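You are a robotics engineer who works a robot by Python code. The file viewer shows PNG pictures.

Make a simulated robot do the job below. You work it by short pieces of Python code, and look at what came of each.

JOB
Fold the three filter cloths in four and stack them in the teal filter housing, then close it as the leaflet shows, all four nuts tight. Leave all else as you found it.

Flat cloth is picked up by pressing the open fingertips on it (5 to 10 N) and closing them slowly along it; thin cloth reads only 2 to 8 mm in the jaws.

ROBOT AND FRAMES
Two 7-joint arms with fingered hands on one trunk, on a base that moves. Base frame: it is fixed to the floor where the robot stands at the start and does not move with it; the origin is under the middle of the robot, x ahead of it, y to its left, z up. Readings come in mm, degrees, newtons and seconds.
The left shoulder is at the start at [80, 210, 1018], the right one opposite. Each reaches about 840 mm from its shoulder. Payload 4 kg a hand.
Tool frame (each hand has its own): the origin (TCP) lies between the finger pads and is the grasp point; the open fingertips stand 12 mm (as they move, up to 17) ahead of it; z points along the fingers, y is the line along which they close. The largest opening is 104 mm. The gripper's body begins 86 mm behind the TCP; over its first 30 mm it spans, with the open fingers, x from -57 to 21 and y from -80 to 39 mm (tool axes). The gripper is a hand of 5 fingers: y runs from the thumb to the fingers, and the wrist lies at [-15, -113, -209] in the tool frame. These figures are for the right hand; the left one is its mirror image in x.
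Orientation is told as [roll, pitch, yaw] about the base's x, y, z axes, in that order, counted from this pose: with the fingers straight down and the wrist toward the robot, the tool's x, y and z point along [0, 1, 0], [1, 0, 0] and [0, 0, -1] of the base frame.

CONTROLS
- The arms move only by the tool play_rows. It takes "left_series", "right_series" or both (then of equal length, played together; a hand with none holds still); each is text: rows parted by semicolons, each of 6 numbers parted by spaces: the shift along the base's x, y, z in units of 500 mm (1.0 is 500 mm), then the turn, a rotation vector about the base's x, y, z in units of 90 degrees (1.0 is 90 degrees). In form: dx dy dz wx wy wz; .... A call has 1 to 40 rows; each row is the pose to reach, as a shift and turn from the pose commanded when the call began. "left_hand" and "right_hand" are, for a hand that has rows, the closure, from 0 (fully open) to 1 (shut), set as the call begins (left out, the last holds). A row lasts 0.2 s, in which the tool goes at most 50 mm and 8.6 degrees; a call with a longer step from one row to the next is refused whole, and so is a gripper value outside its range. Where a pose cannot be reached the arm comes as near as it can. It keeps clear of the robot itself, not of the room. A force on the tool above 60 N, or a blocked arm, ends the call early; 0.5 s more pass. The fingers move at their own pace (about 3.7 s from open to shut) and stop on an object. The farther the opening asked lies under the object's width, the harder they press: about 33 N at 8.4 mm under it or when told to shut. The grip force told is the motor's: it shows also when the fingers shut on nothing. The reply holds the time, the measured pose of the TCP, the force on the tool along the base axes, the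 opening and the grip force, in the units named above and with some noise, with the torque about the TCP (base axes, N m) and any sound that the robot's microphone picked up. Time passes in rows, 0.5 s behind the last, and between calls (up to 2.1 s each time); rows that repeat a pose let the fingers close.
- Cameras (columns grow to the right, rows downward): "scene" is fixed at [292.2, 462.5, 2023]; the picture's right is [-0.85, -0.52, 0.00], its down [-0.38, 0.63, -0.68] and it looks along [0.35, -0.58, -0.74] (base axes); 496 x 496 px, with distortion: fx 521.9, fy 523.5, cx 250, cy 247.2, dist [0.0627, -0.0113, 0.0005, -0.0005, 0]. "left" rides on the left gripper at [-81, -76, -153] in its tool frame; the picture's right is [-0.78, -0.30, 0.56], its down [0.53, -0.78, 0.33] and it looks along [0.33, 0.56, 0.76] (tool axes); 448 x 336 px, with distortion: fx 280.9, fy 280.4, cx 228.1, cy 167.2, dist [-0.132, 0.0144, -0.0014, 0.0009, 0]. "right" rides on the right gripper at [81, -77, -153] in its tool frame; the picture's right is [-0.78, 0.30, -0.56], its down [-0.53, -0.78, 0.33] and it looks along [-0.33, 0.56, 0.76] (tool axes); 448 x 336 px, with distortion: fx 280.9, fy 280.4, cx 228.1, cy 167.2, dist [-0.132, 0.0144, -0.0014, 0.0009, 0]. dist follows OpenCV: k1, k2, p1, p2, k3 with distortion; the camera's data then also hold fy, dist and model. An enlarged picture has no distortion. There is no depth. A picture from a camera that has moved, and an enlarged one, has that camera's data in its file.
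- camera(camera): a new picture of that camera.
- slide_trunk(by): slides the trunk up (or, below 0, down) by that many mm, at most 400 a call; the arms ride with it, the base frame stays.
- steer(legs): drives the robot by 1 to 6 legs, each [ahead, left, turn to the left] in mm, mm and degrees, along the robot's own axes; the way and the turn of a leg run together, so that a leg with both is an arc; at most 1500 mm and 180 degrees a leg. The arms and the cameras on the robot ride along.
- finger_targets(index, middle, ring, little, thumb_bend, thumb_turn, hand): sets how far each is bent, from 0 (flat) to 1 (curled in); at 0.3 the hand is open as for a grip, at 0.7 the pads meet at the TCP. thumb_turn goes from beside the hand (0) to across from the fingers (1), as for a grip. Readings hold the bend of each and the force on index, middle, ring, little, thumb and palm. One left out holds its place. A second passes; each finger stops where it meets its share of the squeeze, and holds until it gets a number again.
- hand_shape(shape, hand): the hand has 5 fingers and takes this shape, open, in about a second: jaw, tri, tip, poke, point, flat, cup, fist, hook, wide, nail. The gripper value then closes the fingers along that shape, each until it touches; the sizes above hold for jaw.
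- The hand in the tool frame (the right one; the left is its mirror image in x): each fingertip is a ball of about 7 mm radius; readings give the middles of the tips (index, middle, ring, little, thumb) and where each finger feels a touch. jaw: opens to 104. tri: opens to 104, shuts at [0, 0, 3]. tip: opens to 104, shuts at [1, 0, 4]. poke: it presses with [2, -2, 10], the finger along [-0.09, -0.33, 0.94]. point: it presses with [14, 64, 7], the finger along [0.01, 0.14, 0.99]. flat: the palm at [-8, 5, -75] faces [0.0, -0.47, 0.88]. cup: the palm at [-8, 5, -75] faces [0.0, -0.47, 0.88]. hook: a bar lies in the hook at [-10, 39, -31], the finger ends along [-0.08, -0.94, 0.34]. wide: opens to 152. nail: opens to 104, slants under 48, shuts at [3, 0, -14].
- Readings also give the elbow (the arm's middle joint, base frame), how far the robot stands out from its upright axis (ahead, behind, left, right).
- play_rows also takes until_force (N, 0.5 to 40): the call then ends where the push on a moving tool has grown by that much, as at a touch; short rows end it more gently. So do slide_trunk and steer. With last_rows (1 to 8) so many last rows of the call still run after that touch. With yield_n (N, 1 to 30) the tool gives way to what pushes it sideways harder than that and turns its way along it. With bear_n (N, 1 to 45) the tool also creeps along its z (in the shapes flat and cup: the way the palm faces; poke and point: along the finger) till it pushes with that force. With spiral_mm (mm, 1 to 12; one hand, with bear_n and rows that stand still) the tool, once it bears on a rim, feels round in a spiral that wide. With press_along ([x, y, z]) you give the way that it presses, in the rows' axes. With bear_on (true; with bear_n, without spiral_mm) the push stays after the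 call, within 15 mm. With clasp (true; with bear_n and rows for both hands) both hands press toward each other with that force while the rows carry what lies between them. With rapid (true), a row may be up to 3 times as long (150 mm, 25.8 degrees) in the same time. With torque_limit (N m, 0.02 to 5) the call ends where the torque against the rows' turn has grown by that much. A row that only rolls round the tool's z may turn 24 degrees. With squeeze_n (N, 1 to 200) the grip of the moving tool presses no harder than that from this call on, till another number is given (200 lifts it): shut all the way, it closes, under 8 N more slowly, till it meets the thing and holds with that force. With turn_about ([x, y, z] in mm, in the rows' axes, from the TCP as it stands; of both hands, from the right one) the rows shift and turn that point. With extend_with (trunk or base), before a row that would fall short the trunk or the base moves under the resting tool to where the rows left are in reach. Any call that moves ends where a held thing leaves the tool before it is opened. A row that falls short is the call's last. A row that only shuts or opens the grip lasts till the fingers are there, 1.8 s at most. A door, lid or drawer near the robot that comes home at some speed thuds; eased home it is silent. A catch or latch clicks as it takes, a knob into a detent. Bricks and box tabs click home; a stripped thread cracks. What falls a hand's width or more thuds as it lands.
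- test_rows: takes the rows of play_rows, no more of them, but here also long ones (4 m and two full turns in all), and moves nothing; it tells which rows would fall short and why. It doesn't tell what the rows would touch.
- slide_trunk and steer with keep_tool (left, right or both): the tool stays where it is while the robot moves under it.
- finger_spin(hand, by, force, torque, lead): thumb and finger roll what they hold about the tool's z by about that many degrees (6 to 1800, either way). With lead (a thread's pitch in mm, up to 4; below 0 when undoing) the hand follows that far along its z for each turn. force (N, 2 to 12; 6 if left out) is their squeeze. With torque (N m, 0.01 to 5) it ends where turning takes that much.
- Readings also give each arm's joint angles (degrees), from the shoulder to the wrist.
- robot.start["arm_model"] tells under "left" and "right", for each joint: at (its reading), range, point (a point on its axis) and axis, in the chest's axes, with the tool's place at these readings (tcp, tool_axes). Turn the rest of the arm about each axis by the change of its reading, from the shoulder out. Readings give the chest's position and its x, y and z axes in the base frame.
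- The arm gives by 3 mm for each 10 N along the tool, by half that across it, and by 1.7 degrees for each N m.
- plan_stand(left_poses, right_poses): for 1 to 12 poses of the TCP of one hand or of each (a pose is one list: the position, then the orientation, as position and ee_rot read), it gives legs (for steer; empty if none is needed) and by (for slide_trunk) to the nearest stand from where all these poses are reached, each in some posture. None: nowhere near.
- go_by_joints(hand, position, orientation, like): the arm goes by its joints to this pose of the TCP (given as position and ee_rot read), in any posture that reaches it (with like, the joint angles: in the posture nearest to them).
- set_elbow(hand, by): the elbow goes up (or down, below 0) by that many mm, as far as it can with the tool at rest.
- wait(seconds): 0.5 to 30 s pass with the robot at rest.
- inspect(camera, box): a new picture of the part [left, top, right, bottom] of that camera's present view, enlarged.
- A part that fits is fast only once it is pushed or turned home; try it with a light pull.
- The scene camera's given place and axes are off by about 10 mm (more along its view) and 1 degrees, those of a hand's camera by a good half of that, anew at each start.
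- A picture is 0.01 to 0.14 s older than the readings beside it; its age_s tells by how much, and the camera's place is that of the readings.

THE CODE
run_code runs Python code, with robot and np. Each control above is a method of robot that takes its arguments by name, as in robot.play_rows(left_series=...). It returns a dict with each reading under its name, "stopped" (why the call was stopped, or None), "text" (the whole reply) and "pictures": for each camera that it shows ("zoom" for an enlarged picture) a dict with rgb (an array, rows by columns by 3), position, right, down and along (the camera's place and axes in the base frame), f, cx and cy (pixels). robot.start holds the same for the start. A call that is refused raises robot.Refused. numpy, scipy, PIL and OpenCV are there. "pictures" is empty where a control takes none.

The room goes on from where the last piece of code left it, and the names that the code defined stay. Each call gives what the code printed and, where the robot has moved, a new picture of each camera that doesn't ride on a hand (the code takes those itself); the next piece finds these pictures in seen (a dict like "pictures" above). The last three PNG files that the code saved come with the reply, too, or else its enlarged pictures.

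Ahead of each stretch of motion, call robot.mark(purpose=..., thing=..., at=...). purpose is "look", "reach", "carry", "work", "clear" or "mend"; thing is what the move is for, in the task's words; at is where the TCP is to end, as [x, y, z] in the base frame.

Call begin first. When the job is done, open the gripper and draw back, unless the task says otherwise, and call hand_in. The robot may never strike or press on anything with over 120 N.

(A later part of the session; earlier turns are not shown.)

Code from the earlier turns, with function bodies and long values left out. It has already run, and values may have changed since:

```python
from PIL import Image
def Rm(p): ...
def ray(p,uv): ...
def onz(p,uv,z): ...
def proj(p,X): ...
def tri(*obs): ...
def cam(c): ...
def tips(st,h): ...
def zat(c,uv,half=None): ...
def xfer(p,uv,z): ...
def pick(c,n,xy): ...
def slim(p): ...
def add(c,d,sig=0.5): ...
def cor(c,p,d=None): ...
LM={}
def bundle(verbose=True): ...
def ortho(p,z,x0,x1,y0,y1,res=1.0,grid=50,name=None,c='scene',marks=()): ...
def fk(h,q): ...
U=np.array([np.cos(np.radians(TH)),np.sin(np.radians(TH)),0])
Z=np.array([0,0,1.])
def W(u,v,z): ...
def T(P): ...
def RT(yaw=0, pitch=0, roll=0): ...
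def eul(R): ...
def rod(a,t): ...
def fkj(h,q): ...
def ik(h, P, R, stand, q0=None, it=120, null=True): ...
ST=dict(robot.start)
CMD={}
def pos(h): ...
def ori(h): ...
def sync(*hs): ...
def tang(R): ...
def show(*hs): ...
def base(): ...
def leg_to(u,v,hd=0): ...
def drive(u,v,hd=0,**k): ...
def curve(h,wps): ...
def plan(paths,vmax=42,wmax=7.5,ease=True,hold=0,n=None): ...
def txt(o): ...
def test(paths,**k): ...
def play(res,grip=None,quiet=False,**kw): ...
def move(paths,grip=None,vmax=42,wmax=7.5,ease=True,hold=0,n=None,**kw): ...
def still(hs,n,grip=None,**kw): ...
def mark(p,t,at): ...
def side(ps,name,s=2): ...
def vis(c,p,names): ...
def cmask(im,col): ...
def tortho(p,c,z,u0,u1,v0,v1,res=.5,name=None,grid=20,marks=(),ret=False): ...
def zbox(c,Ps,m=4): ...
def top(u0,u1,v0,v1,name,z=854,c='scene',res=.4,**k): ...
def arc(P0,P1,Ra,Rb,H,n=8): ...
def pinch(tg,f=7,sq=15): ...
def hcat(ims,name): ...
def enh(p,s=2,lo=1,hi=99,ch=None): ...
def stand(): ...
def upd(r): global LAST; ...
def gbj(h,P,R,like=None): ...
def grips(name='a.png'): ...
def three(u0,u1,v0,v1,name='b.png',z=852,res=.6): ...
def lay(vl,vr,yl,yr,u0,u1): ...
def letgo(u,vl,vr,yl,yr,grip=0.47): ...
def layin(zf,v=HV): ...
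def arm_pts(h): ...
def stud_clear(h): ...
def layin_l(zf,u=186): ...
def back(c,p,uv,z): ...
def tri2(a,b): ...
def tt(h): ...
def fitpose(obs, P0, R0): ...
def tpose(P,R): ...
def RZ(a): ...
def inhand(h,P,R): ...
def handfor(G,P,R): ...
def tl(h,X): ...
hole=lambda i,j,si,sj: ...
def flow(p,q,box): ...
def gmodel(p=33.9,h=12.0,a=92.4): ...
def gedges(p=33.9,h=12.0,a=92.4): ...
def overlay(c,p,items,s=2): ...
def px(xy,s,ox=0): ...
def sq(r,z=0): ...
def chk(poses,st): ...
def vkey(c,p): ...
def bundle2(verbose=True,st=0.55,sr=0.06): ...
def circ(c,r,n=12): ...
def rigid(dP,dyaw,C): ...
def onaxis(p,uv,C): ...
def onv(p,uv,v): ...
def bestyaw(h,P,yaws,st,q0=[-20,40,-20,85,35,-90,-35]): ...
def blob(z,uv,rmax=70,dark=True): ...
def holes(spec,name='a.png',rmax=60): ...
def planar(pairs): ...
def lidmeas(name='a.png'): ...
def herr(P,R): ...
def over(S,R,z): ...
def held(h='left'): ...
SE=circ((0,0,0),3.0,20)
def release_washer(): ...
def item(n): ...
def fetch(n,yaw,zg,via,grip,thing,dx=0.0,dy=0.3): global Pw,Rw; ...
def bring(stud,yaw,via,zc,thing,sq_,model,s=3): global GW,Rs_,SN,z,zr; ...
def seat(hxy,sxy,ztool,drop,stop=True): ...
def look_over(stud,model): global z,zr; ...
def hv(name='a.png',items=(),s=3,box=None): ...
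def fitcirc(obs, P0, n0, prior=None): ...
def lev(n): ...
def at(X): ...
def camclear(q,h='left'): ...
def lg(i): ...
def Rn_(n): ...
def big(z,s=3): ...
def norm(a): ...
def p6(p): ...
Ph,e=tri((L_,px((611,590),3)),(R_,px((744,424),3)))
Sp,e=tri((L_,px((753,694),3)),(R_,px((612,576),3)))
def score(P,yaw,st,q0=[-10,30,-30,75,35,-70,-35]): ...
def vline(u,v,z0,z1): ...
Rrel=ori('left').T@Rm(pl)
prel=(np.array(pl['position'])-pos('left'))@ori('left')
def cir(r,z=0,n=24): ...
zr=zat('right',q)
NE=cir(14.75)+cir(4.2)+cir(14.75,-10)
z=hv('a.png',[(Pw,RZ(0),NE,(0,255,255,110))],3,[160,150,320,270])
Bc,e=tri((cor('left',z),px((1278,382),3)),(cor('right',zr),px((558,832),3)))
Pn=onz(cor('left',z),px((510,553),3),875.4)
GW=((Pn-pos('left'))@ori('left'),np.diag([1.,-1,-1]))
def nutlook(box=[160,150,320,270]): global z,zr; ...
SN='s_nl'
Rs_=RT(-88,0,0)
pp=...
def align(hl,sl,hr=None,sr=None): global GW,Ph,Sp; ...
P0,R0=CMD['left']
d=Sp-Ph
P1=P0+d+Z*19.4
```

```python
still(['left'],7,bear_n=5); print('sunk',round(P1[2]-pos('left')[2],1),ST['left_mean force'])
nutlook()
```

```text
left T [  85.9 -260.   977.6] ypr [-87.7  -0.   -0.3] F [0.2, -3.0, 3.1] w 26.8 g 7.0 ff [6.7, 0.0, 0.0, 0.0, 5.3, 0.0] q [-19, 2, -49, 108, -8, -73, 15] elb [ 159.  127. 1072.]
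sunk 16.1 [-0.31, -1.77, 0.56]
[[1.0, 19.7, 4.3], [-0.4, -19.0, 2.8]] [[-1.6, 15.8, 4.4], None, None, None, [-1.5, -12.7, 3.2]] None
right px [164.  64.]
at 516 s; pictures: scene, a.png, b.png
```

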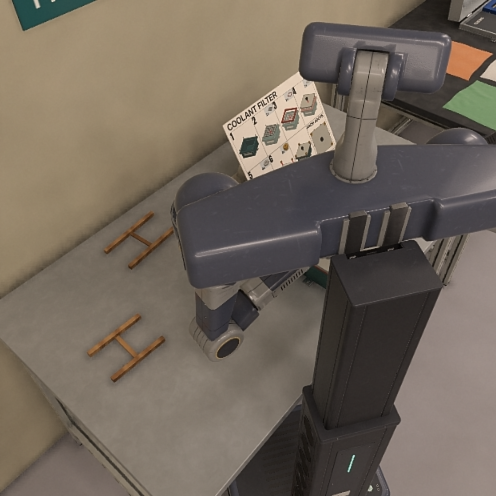

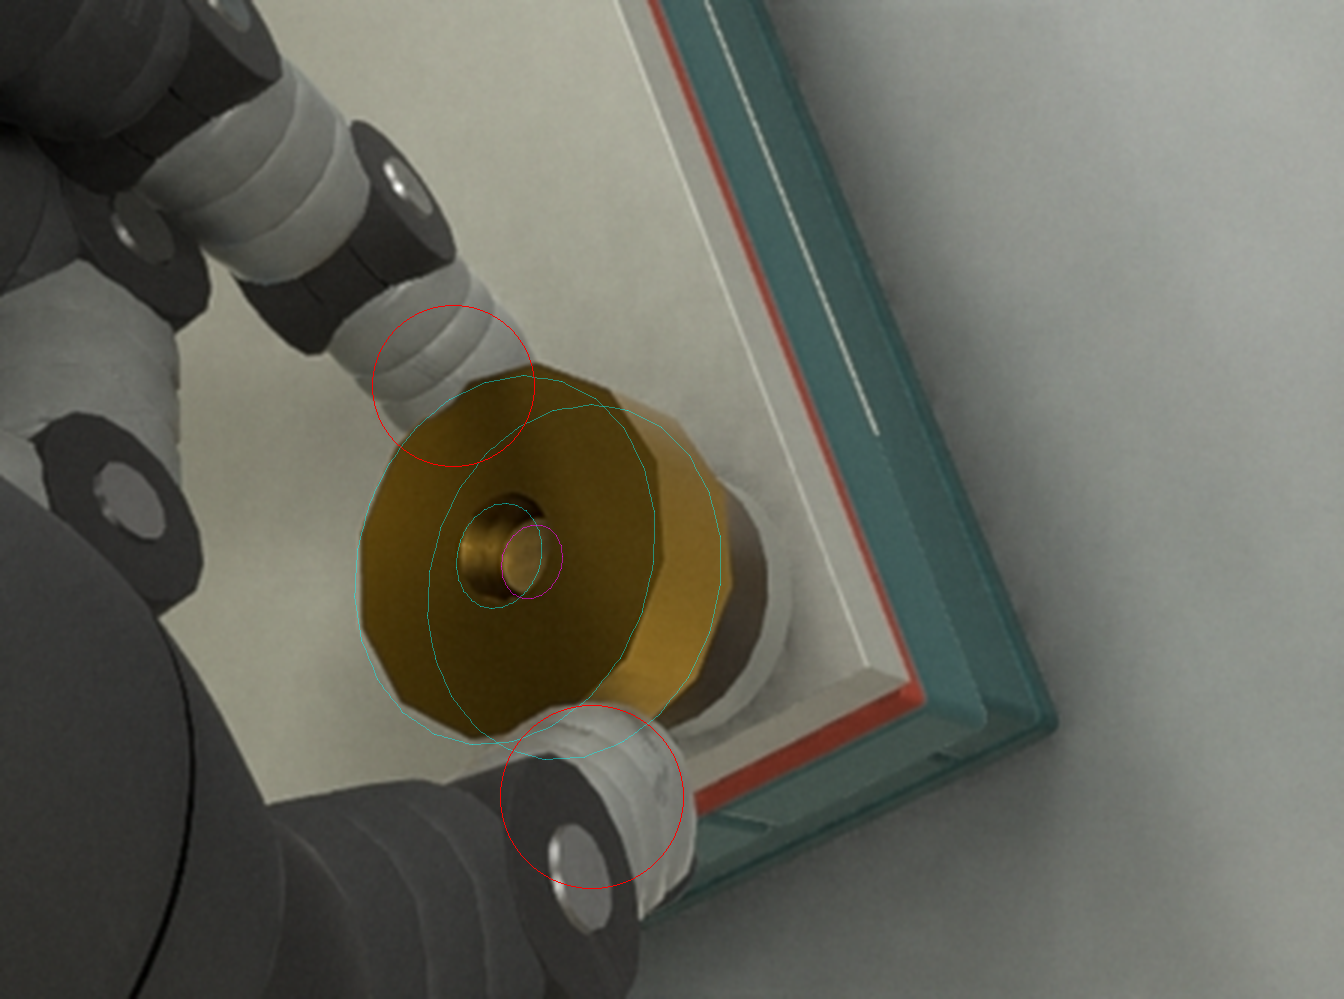

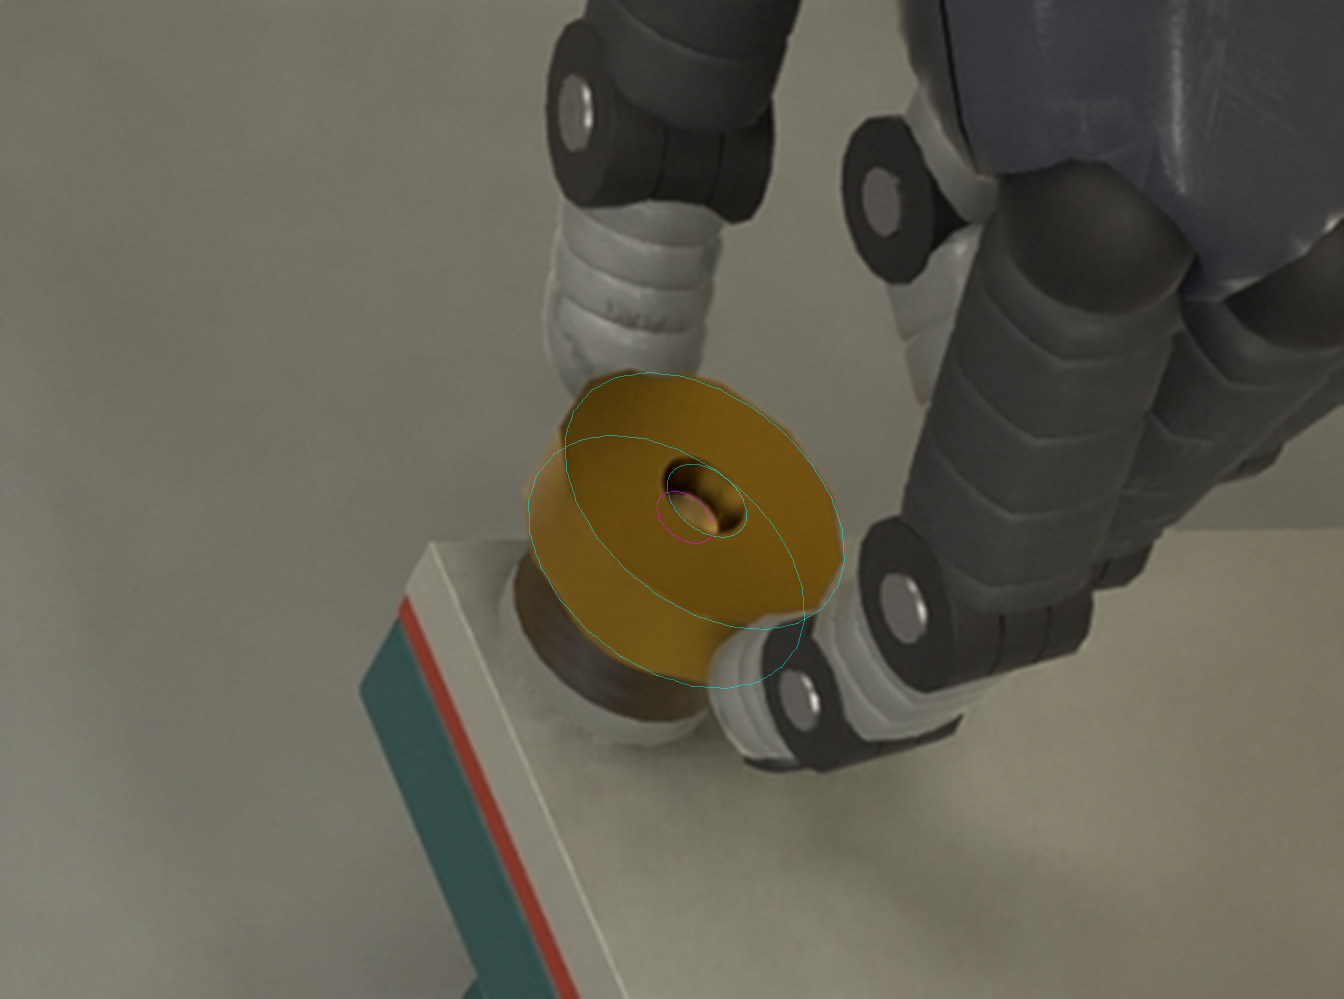

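```python
def nutz(hl,hr=None):
    L_=cor('left',z)
    if hr is not None:
        X,e=tri((L_,px(hl,3)),(cor('right',zr),px(hr,3))); print('nut top',T(X).round(1),e)
    o,v=ray(L_,px(hl,3)); S=LM[SN]; t=((S-o)[:2]@v[:2])/(v[:2]@v[:2]); X=o+v*t; print('on axis',T(X).round(2))
nutz((506,547),(704,496))
mark('work','nut',pos('left')-Z*3)
r=upd(robot.finger_spin(hand='left',by=1080,force=7,torque=0.25,lead=1.25)); sync('left')
print(r['text'][:900]); print(r['stopped']); show('left')
nutlook()
```

```text
nut top [  83.7 -260.7  979.3] [0.3, 0.3]
on axis [  83.44 -260.7   979.27]
>> None ['fingers rolled: 1078.0', 'strokes: 28']
time_s: 571.7
left_position: [545.8, -357.8, 972.4]
left_ee_rot: [-0.3, 0.1, -97.6]
left_force: [-1.2, -1.5, 0.3]
left_ft_torque: [0.28, 0.13, 0.17]
left_gripper_width: 35.5
left_grasp_force: 0.0
left_shape: tip
left_bend: [0.56, 0.95, 0.97, 0.99, 0.56, 1.0]
left_finger forces: [0.0, 0.0, 0.0, 0.0, 0.0, 0.0]
left_fingertips: [[-0.9, 24.7, 3.3], [8.2, -2.6, -51.0], [24.8, -5.8, -57.8], [37.2, -5.8, -64.6], [0.3, -23.5, 1.2]]
left_joint angles: [-18.7, 1.5, -49.0, 106.8, -7.8, -71.9, 14.8]
left_elbow: [683.0, 13.0, 1072.0]
right_position: [355.1, -591.7, 1169.1]
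right_ee_rot: [0.0, 0.3, 30.5]
right_force: [-0.7, -2.7, -0.6]
right_ft_torque: [0.27, -0.22, 0.02]
right_gripper_width: 38.2
right_grasp_force: 0.1
right_shape: jaw
right_bend: [0.54, 0.55, 0.55, 0.55, 0.55, 1.0]
right_finger forces: [0.1, 0.0, 0.1, 0.0, 0.1, 0.1]
right_fingertips: [[6.5, 26.6, 3.7], [-11.4, 26.0, 3.8], [-28.9, 26
None
left T [  85.7 -259.7  972.4] ypr [-87.8  -0.1  -0.3] F [-1.2, -1.5, 0.3] w 35.5 g 0.0 ff [0.0, 0.0, 0.0, 0.0, 0.0, 0.0] q [-19, 2, -49, 107, -8, -72, 15] elb [ 158.  129. 1072.]
[[-0.9, 24.7, 3.3], [0.3, -23.5, 1.2]] [[-1.6, 15.8, 4.4], None, None, None, [-1.5, -12.7, 3.2]] None
right px [163.  64.]
at 572 s; pictures: scene, a.png, b.png
```

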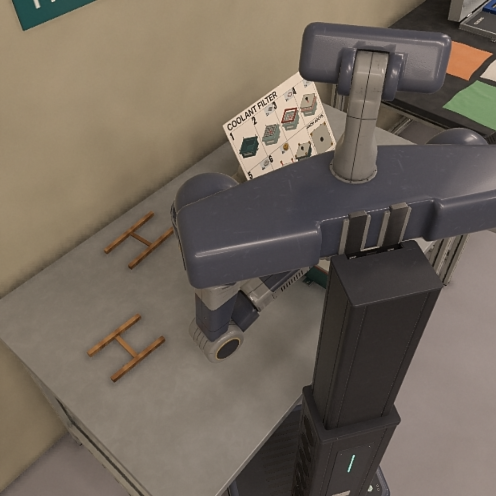

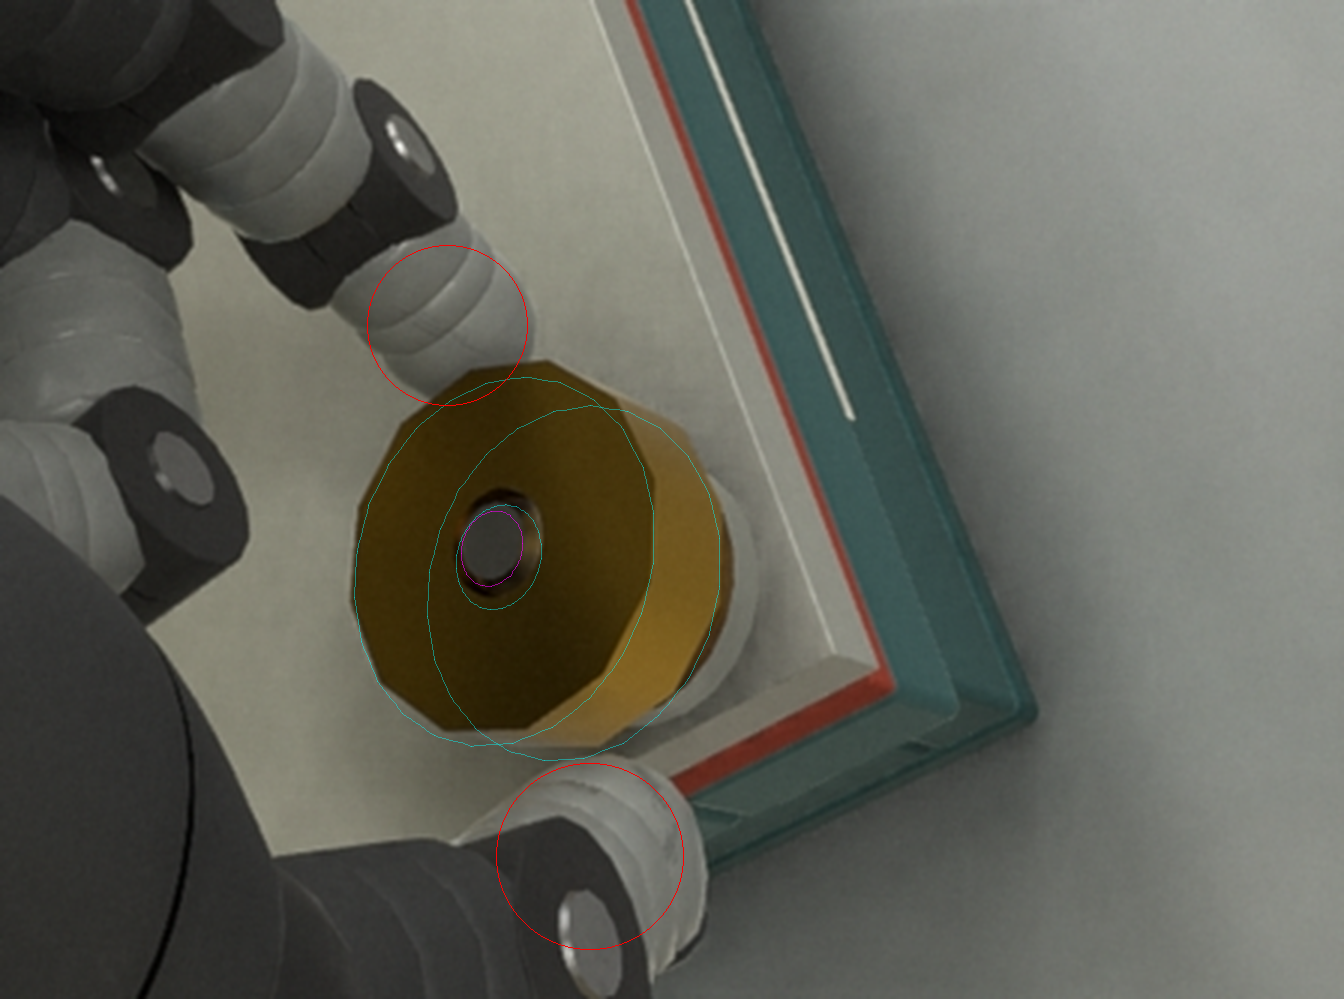

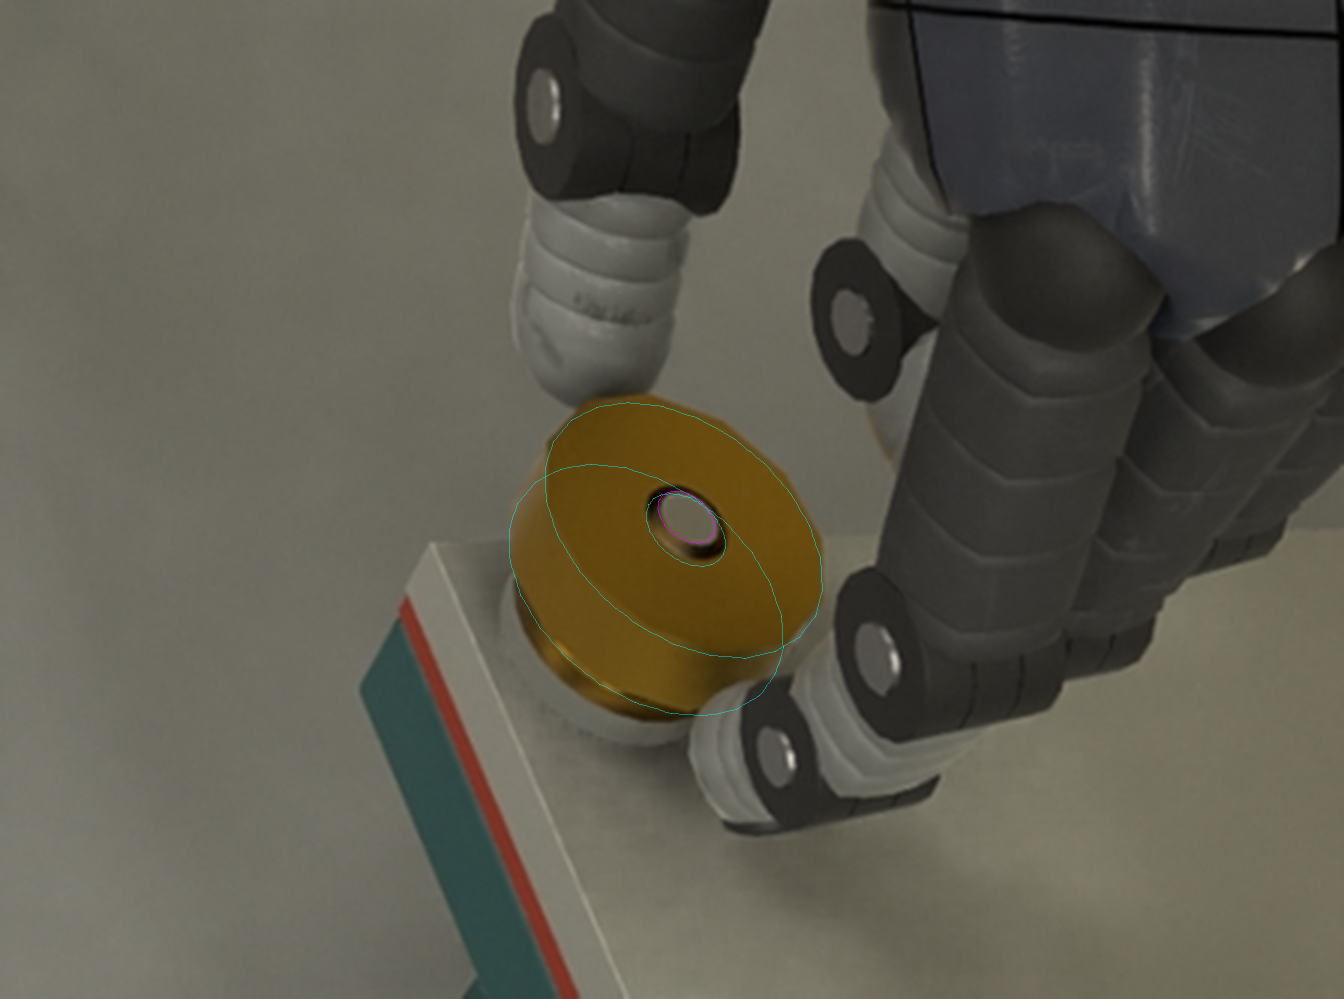

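```python
nutz((499,543),(686,523))
a=big(zr,3)[330:830,440:900]; a=255*(np.clip(a/170,0,1))**0.8
Image.fromarray(a.astype('uint8')).resize((920,1000),Image.LANCZOS).save('a.png')
print([l for l in r['text'].split('\n') if not l.startswith(('left_','right_'))]); print(r.keys())
```

```text
nut top [  83.5 -260.8  974.9] [0.2, 0.2]
on axis [  83.36 -260.8   974.72]
['time_s: 571.7', 'trunk travel left (down, up): [-747.0, 93.0]', 'robot x, y, heading: [469.6, -92.2, -44.4]', 'stands out: [330.0, 270.0, 290.0, 600.0]', 'chest position: [467.6, -95.9, 1371.8]', 'chest axes: [[0.7165, -0.6976, -0.001], [0.6976, 0.7165, 0.0016], [-0.0004, -0.0019, 1.0]]', 'fingers rolled: 1078.0', 'strokes: 28']
dict_keys(['stopped', 'text', 'time_s', 'left_position', 'left_ee_rot', 'left_force', 'left_ft_torque', 'left_gripper_width', 'left_grasp_force', 'left_shape', 'left_bend', 'left_finger forces', 'left_fingertips', 'left_joint angles', 'left_elbow', 'right_position', 'right_ee_rot', 'right_force', 'right_ft_torque', 'right_gripper_width', 'right_grasp_force', 'right_shape', 'right_bend', 'right_finger forces', 'right_fingertips', 'right_joint angles', 'right_elbow', 'trunk travel left (down, up)', 'robot x, y, heading', 'stands out', 'chest position', 'chest axes', 'fingers rolled', 'strokes', 'pictures'])
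at 572 s; pictures: a.png
```

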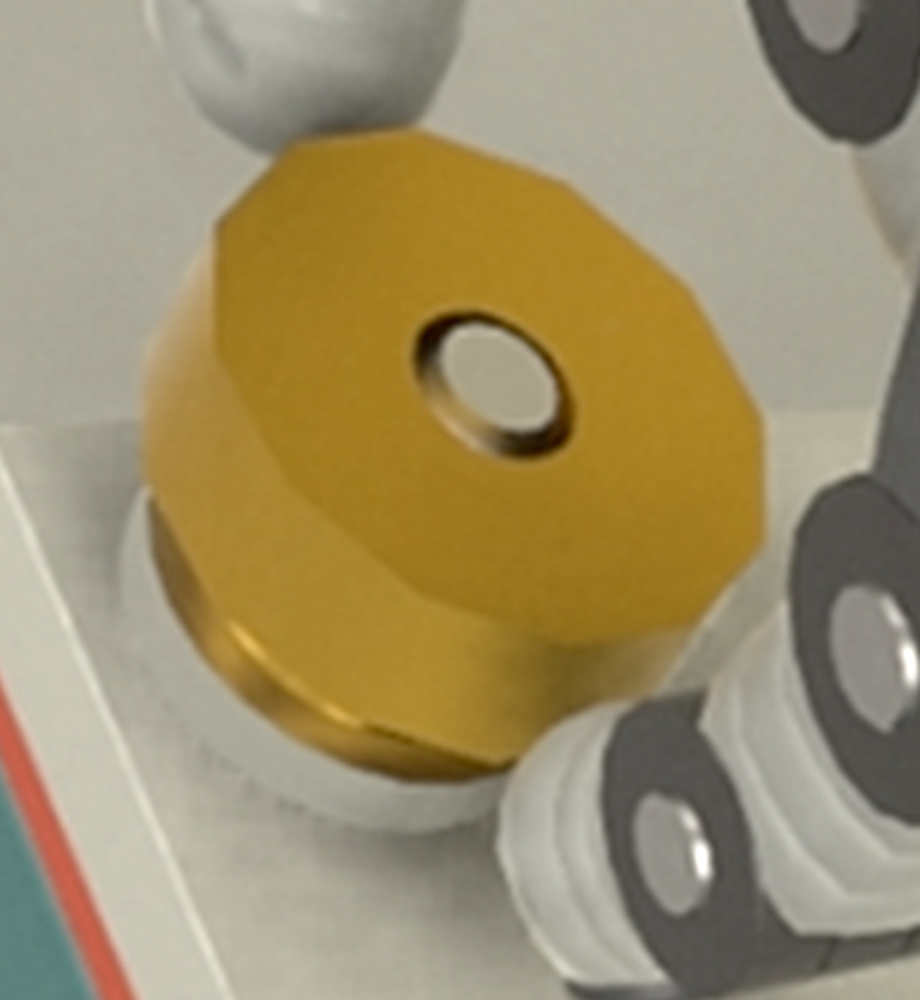

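```python
def spin(by,force=8,torque=0.5,lead=1.5):
    global r
    t0=ST['time_s']; r=upd(robot.finger_spin(hand='left',by=by,force=force,torque=torque,lead=lead)); sync('left')
    print('took',round(ST['time_s']-t0,1),[l for l in r['text'].split('\n') if not l.startswith(('left_','right_','trunk','robot x','stands','chest'))],r['stopped']); show('left')
spin(720,8,0.5)
nutlook()
```

```text
>> None ['fingers rolled: 661.0', 'strokes: 16']
took 68.3 ['time_s: 640.0', 'fingers rolled: 661.0', 'strokes: 16'] None
left T [  81.2 -250.   971.7] ypr [56.6  1.1  1.7] F [0.3, -0.6, -0.9] w 54.3 g 0.1 ff [0.0, 0.1, 0.0, 0.1, 0.0, 0.1] q [-43, 62, -85, 55, 73, -115, -169] elb [ 226. -139. 1233.]
[[-0.1, 33.2, 3.9], [0.2, -35.3, 2.7]] [[-1.6, 15.8, 4.4], None, None, None, [-1.5, -12.7, 3.2]] None
right px [162.  62.]
at 640 s; pictures: scene, a.png, b.png
```

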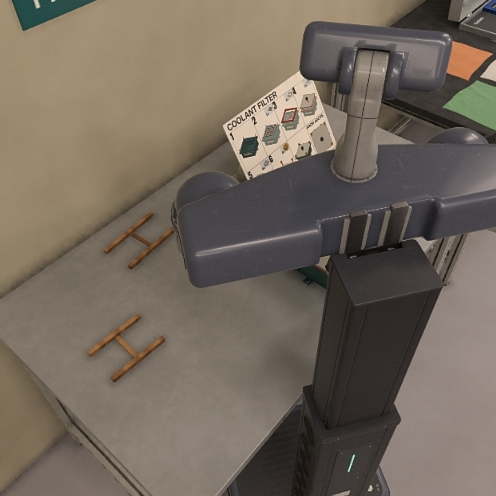

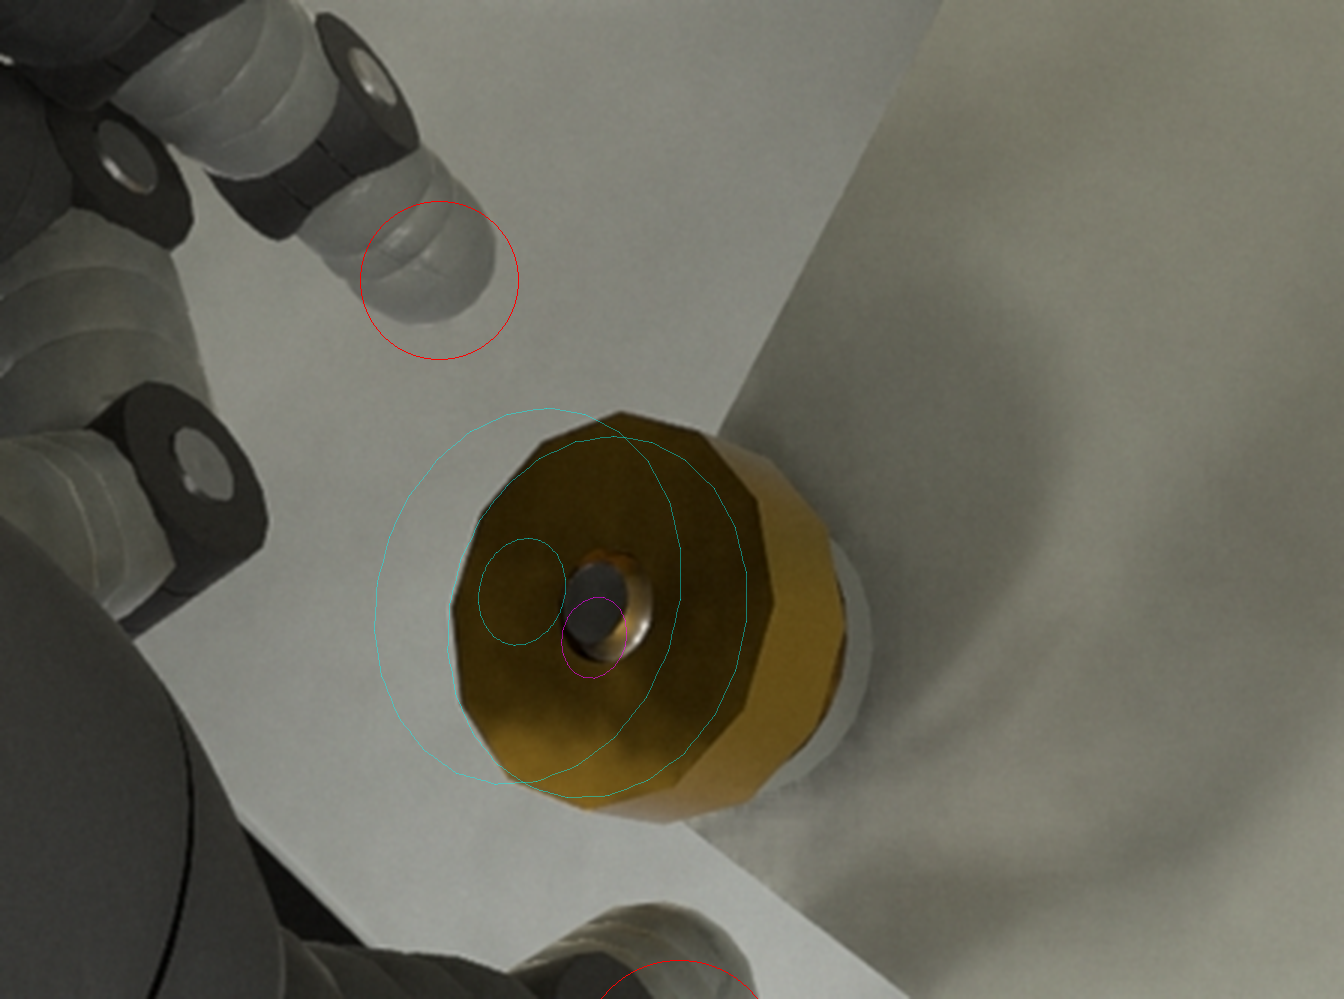

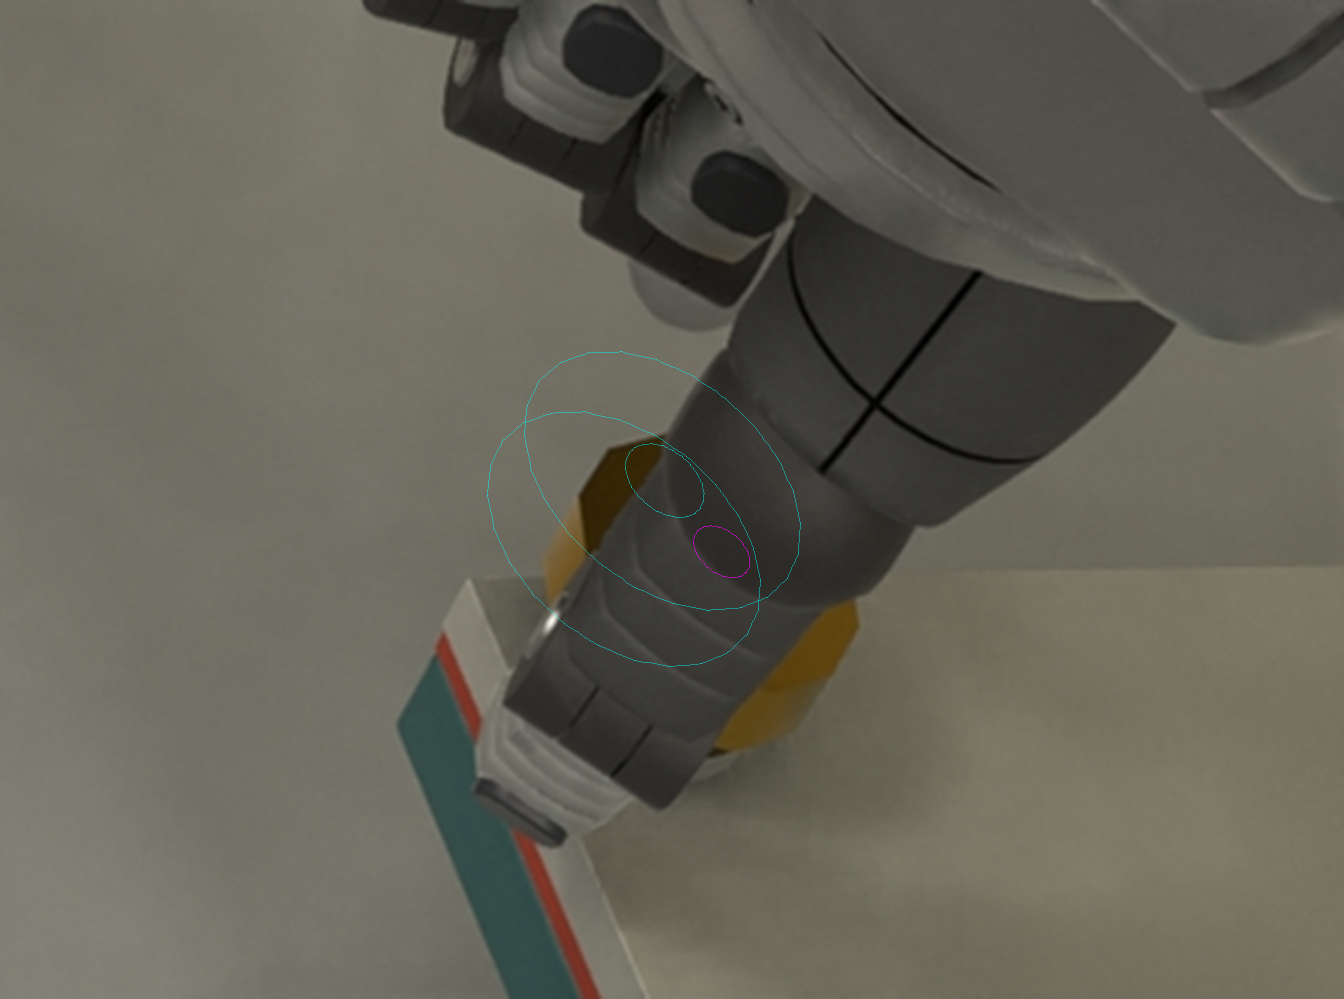

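```python
print(r['text'])
L_=cor('left',z)
Sx=onz(L_,px((596,603),3),975.3); o,v=ray(L_,px((606,606),3)); t=((Sx-o)[:2]@v[:2])/(v[:2]@v[:2]); print('stud',T(Sx).round(1),'nut top',T(o+v*t).round(2))
pl=cam('left'); pr=cam('right')
hcat([Image.fromarray(pl['rgb']).resize((896,672),Image.LANCZOS),Image.fromarray(pr['rgb']).resize((896,672),Image.LANCZOS)],'b.png')
print(camclear(ST['left_joint angles']))
```

```text
time_s: 640.0
left_position: [543.0, -347.5, 971.7]
left_ee_rot: [1.7, -1.1, 46.8]
left_force: [0.3, -0.6, -0.9]
left_mean force: [-0.69, 2.04, -1.0]
left_ft_torque: [0.21, 0.03, 0.08]
left_gripper_width: 54.3
left_grasp_force: 0.1
left_shape: tip
left_bend: [0.49, 0.93, 0.95, 0.97, 0.49, 1.0]
left_finger forces: [0.0, 0.1, 0.0, 0.1, 0.0, 0.1]
left_fingertips: [[-0.1, 33.2, 3.9], [9.4, -4.1, -47.7], [25.2, -7.0, -56.7], [36.9, -7.8, -62.1], [0.2, -35.3, 2.7]]
left_joint angles: [-42.9, 62.5, -85.1, 54.9, 73.0, -115.3, -169.2]
left_elbow: [705.0, -263.0, 1233.0]
right_position: [355.0, -591.7, 1169.1]
right_ee_rot: [0.0, 0.3, 30.5]
right_force: [-0.8, -1.3, 2.0]
right_mean force: [-0.68, -1.05, 1.35]
right_ft_torque: [-0.01, -0.13, -0.07]
right_gripper_width: 38.2
right_grasp_force: 0.0
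right_shape: jaw
right_bend: [0.54, 0.55, 0.55, 0.55, 0.55, 1.0]
right_finger forces: [0.0, 0.0, 0.1, 0.0, 0.0, 0.1]
right_fingertips: [[6.5, 26.6, 3.7], [-11.4, 26.0, 3.8], [-28.9, 26.2, 1.4], [-43.5, 29.2, -12.2], [-0.2, -27.5, 3.3]]
right_joint angles: [106.7, 70.3, -69.0, 95.1, 109.8, -109.2, -79.8]
right_elbow: [125.0, -419.0, 1265.0]
trunk travel left (down, up): [-747.0, 93.0]
robot x, y, heading: [469.6, -92.3, -44.4]
stands out: [360.0, 270.0, 300.0, 600.0]
chest position: [467.4, -97.0, 1372.5]
chest axes: [[0.7165, -0.6976, -0.0014], [0.6976, 0.7165, 0.0023], [-0.0006, -0.0026, 1.0]]
fingers rolled: 661.0
strokes: 16
stud [  85.9 -258.9  975.3] nut top [  85.91 -258.94  973.99]
([107, 274], [315.0, -203.0, -250.0])
at 640 s; pictures: b.png
```

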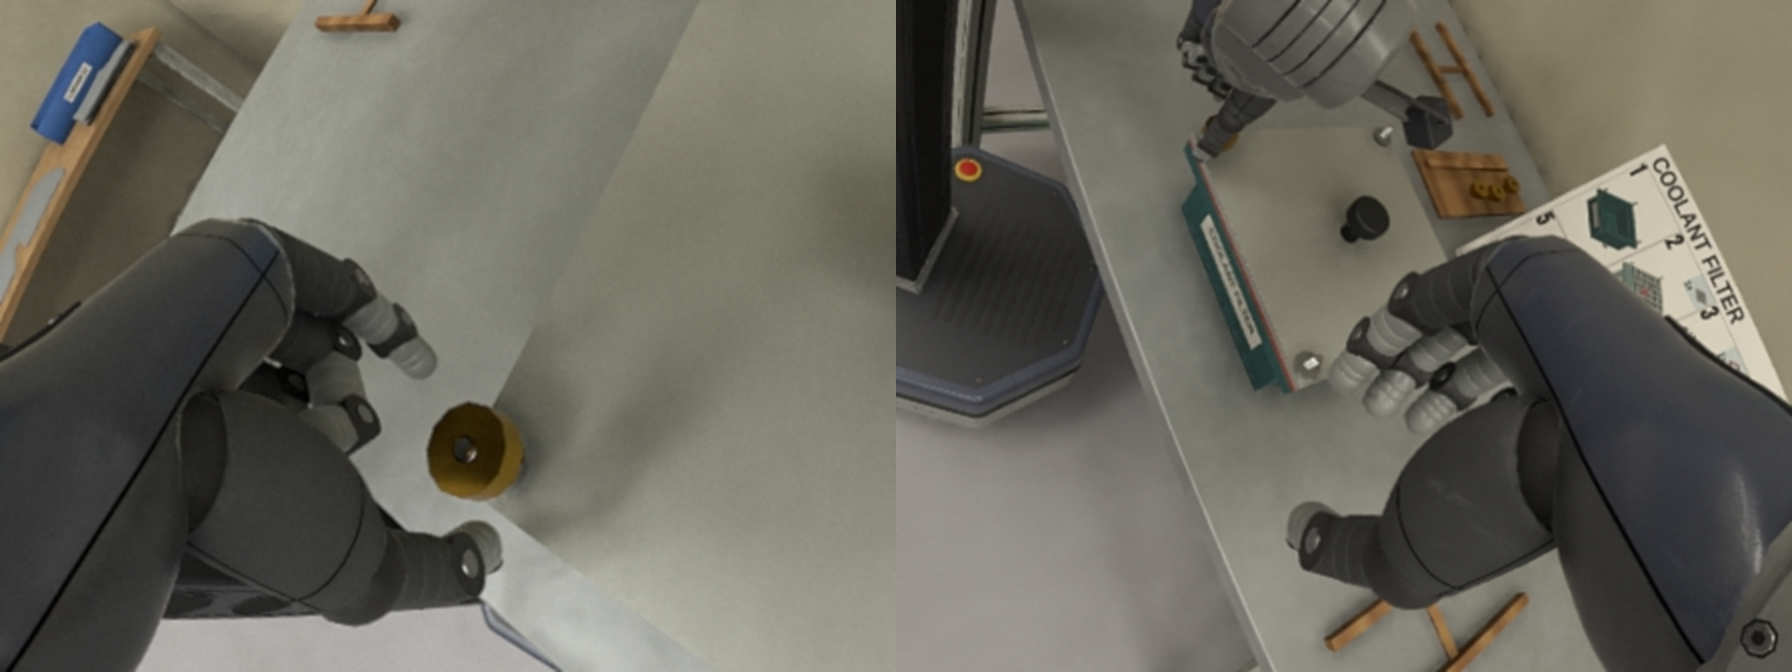

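```python
print(robot.test_rows(left_series='0 0 0 0 0 0')['text']); print(tips(ST,'left').round())
rows=np.array([[0,0,10,0,0,3],[0,0,22,0,0,9]]+[[0,0,22,0,0,9+a] for a in np.linspace(15,206,13)],float)
print(robot.test_rows(left_series=txt(rows))['text'])
```

```text
every row is in reach
left fingertips at the last pose, as now bent (base frame): [[566.0, -323.0, 968.0], [534.0, -346.0, 1020.0], [521.0, -337.0, 1028.0], [511.0, -330.0, 1034.0], [519.0, -373.0, 968.0]]
[[ 566. -323.  968.]
 [ 534. -346. 1020.]
 [ 520. -337. 1029.]
 [ 511. -330. 1035.]
 [ 519. -373.  968.]]
every row is in reach
left fingertips at the last pose, as now bent (base frame): [[538.0, -380.0, 990.0], [551.0, -344.0, 1042.0], [567.0, -343.0, 1050.0], [579.0, -343.0, 1056.0], [548.0, -313.0, 990.0]]
at 640 s; pictures: scene
```

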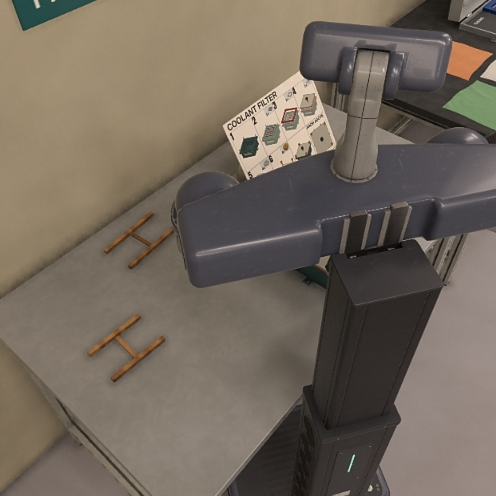

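```python
sync('left'); Pn_=LM['s_nl'].copy(); Pn_[2]=994
mark('mend','nut',Pn_)
move({'left':[(Pn_-Z*10,RT(60,0.5,0.5)),(Pn_,RT(68,0,0))]},vmax=12,ease=False)
a=np.concatenate([[8],np.linspace(24,196,11),[204]])
rows=np.array([[0,0,0,0,0,x] for x in a],float)
play({'left':rows},grip=0.60); print(ST['stopped'],CMD['left'][0]-pos('left'),tang(CMD['left'][1]))
z=hv('a.png',[(LM[SN],RZ(0),SE,(255,0,255,140))],3,[160,150,320,270])
pr=cam('right'); q=proj(cor('right',pr),LM[SN]-Z*5)[0]; zr=zat('right',q); overlay('right',zr,[(LM[SN],RZ(0),SE,(255,0,255,140))],3).save('b.png')
```

```text
left T [  83.4 -260.3  993.7] ypr [68.1 -0.2  0.1] F [-0.5, -1.2, -2.0] w 53.9 g 0.0 ff [0.0, 0.1, 0.0, 0.0, 0.0, 0.0] q [-41, 67, -87, 54, 82, -114, -159] elb [ 237. -147. 1254.]
left T [  84.  -260.6  994.4] ypr [-87.8  -0.    0. ] F [-0.7, -1.0, -0.2] w 41.9 g 0.1 ff [0.0, 0.0, 0.0, 0.1, 0.1, 0.0] q [8, 20, -88, 109, 1, -78, 33] elb [ 249.   88. 1090.]
None [-0.18491896  0.2748476  -0.4       ] [-88.  -0.   0.]
at 644 s; pictures: scene, a.png, b.png
```

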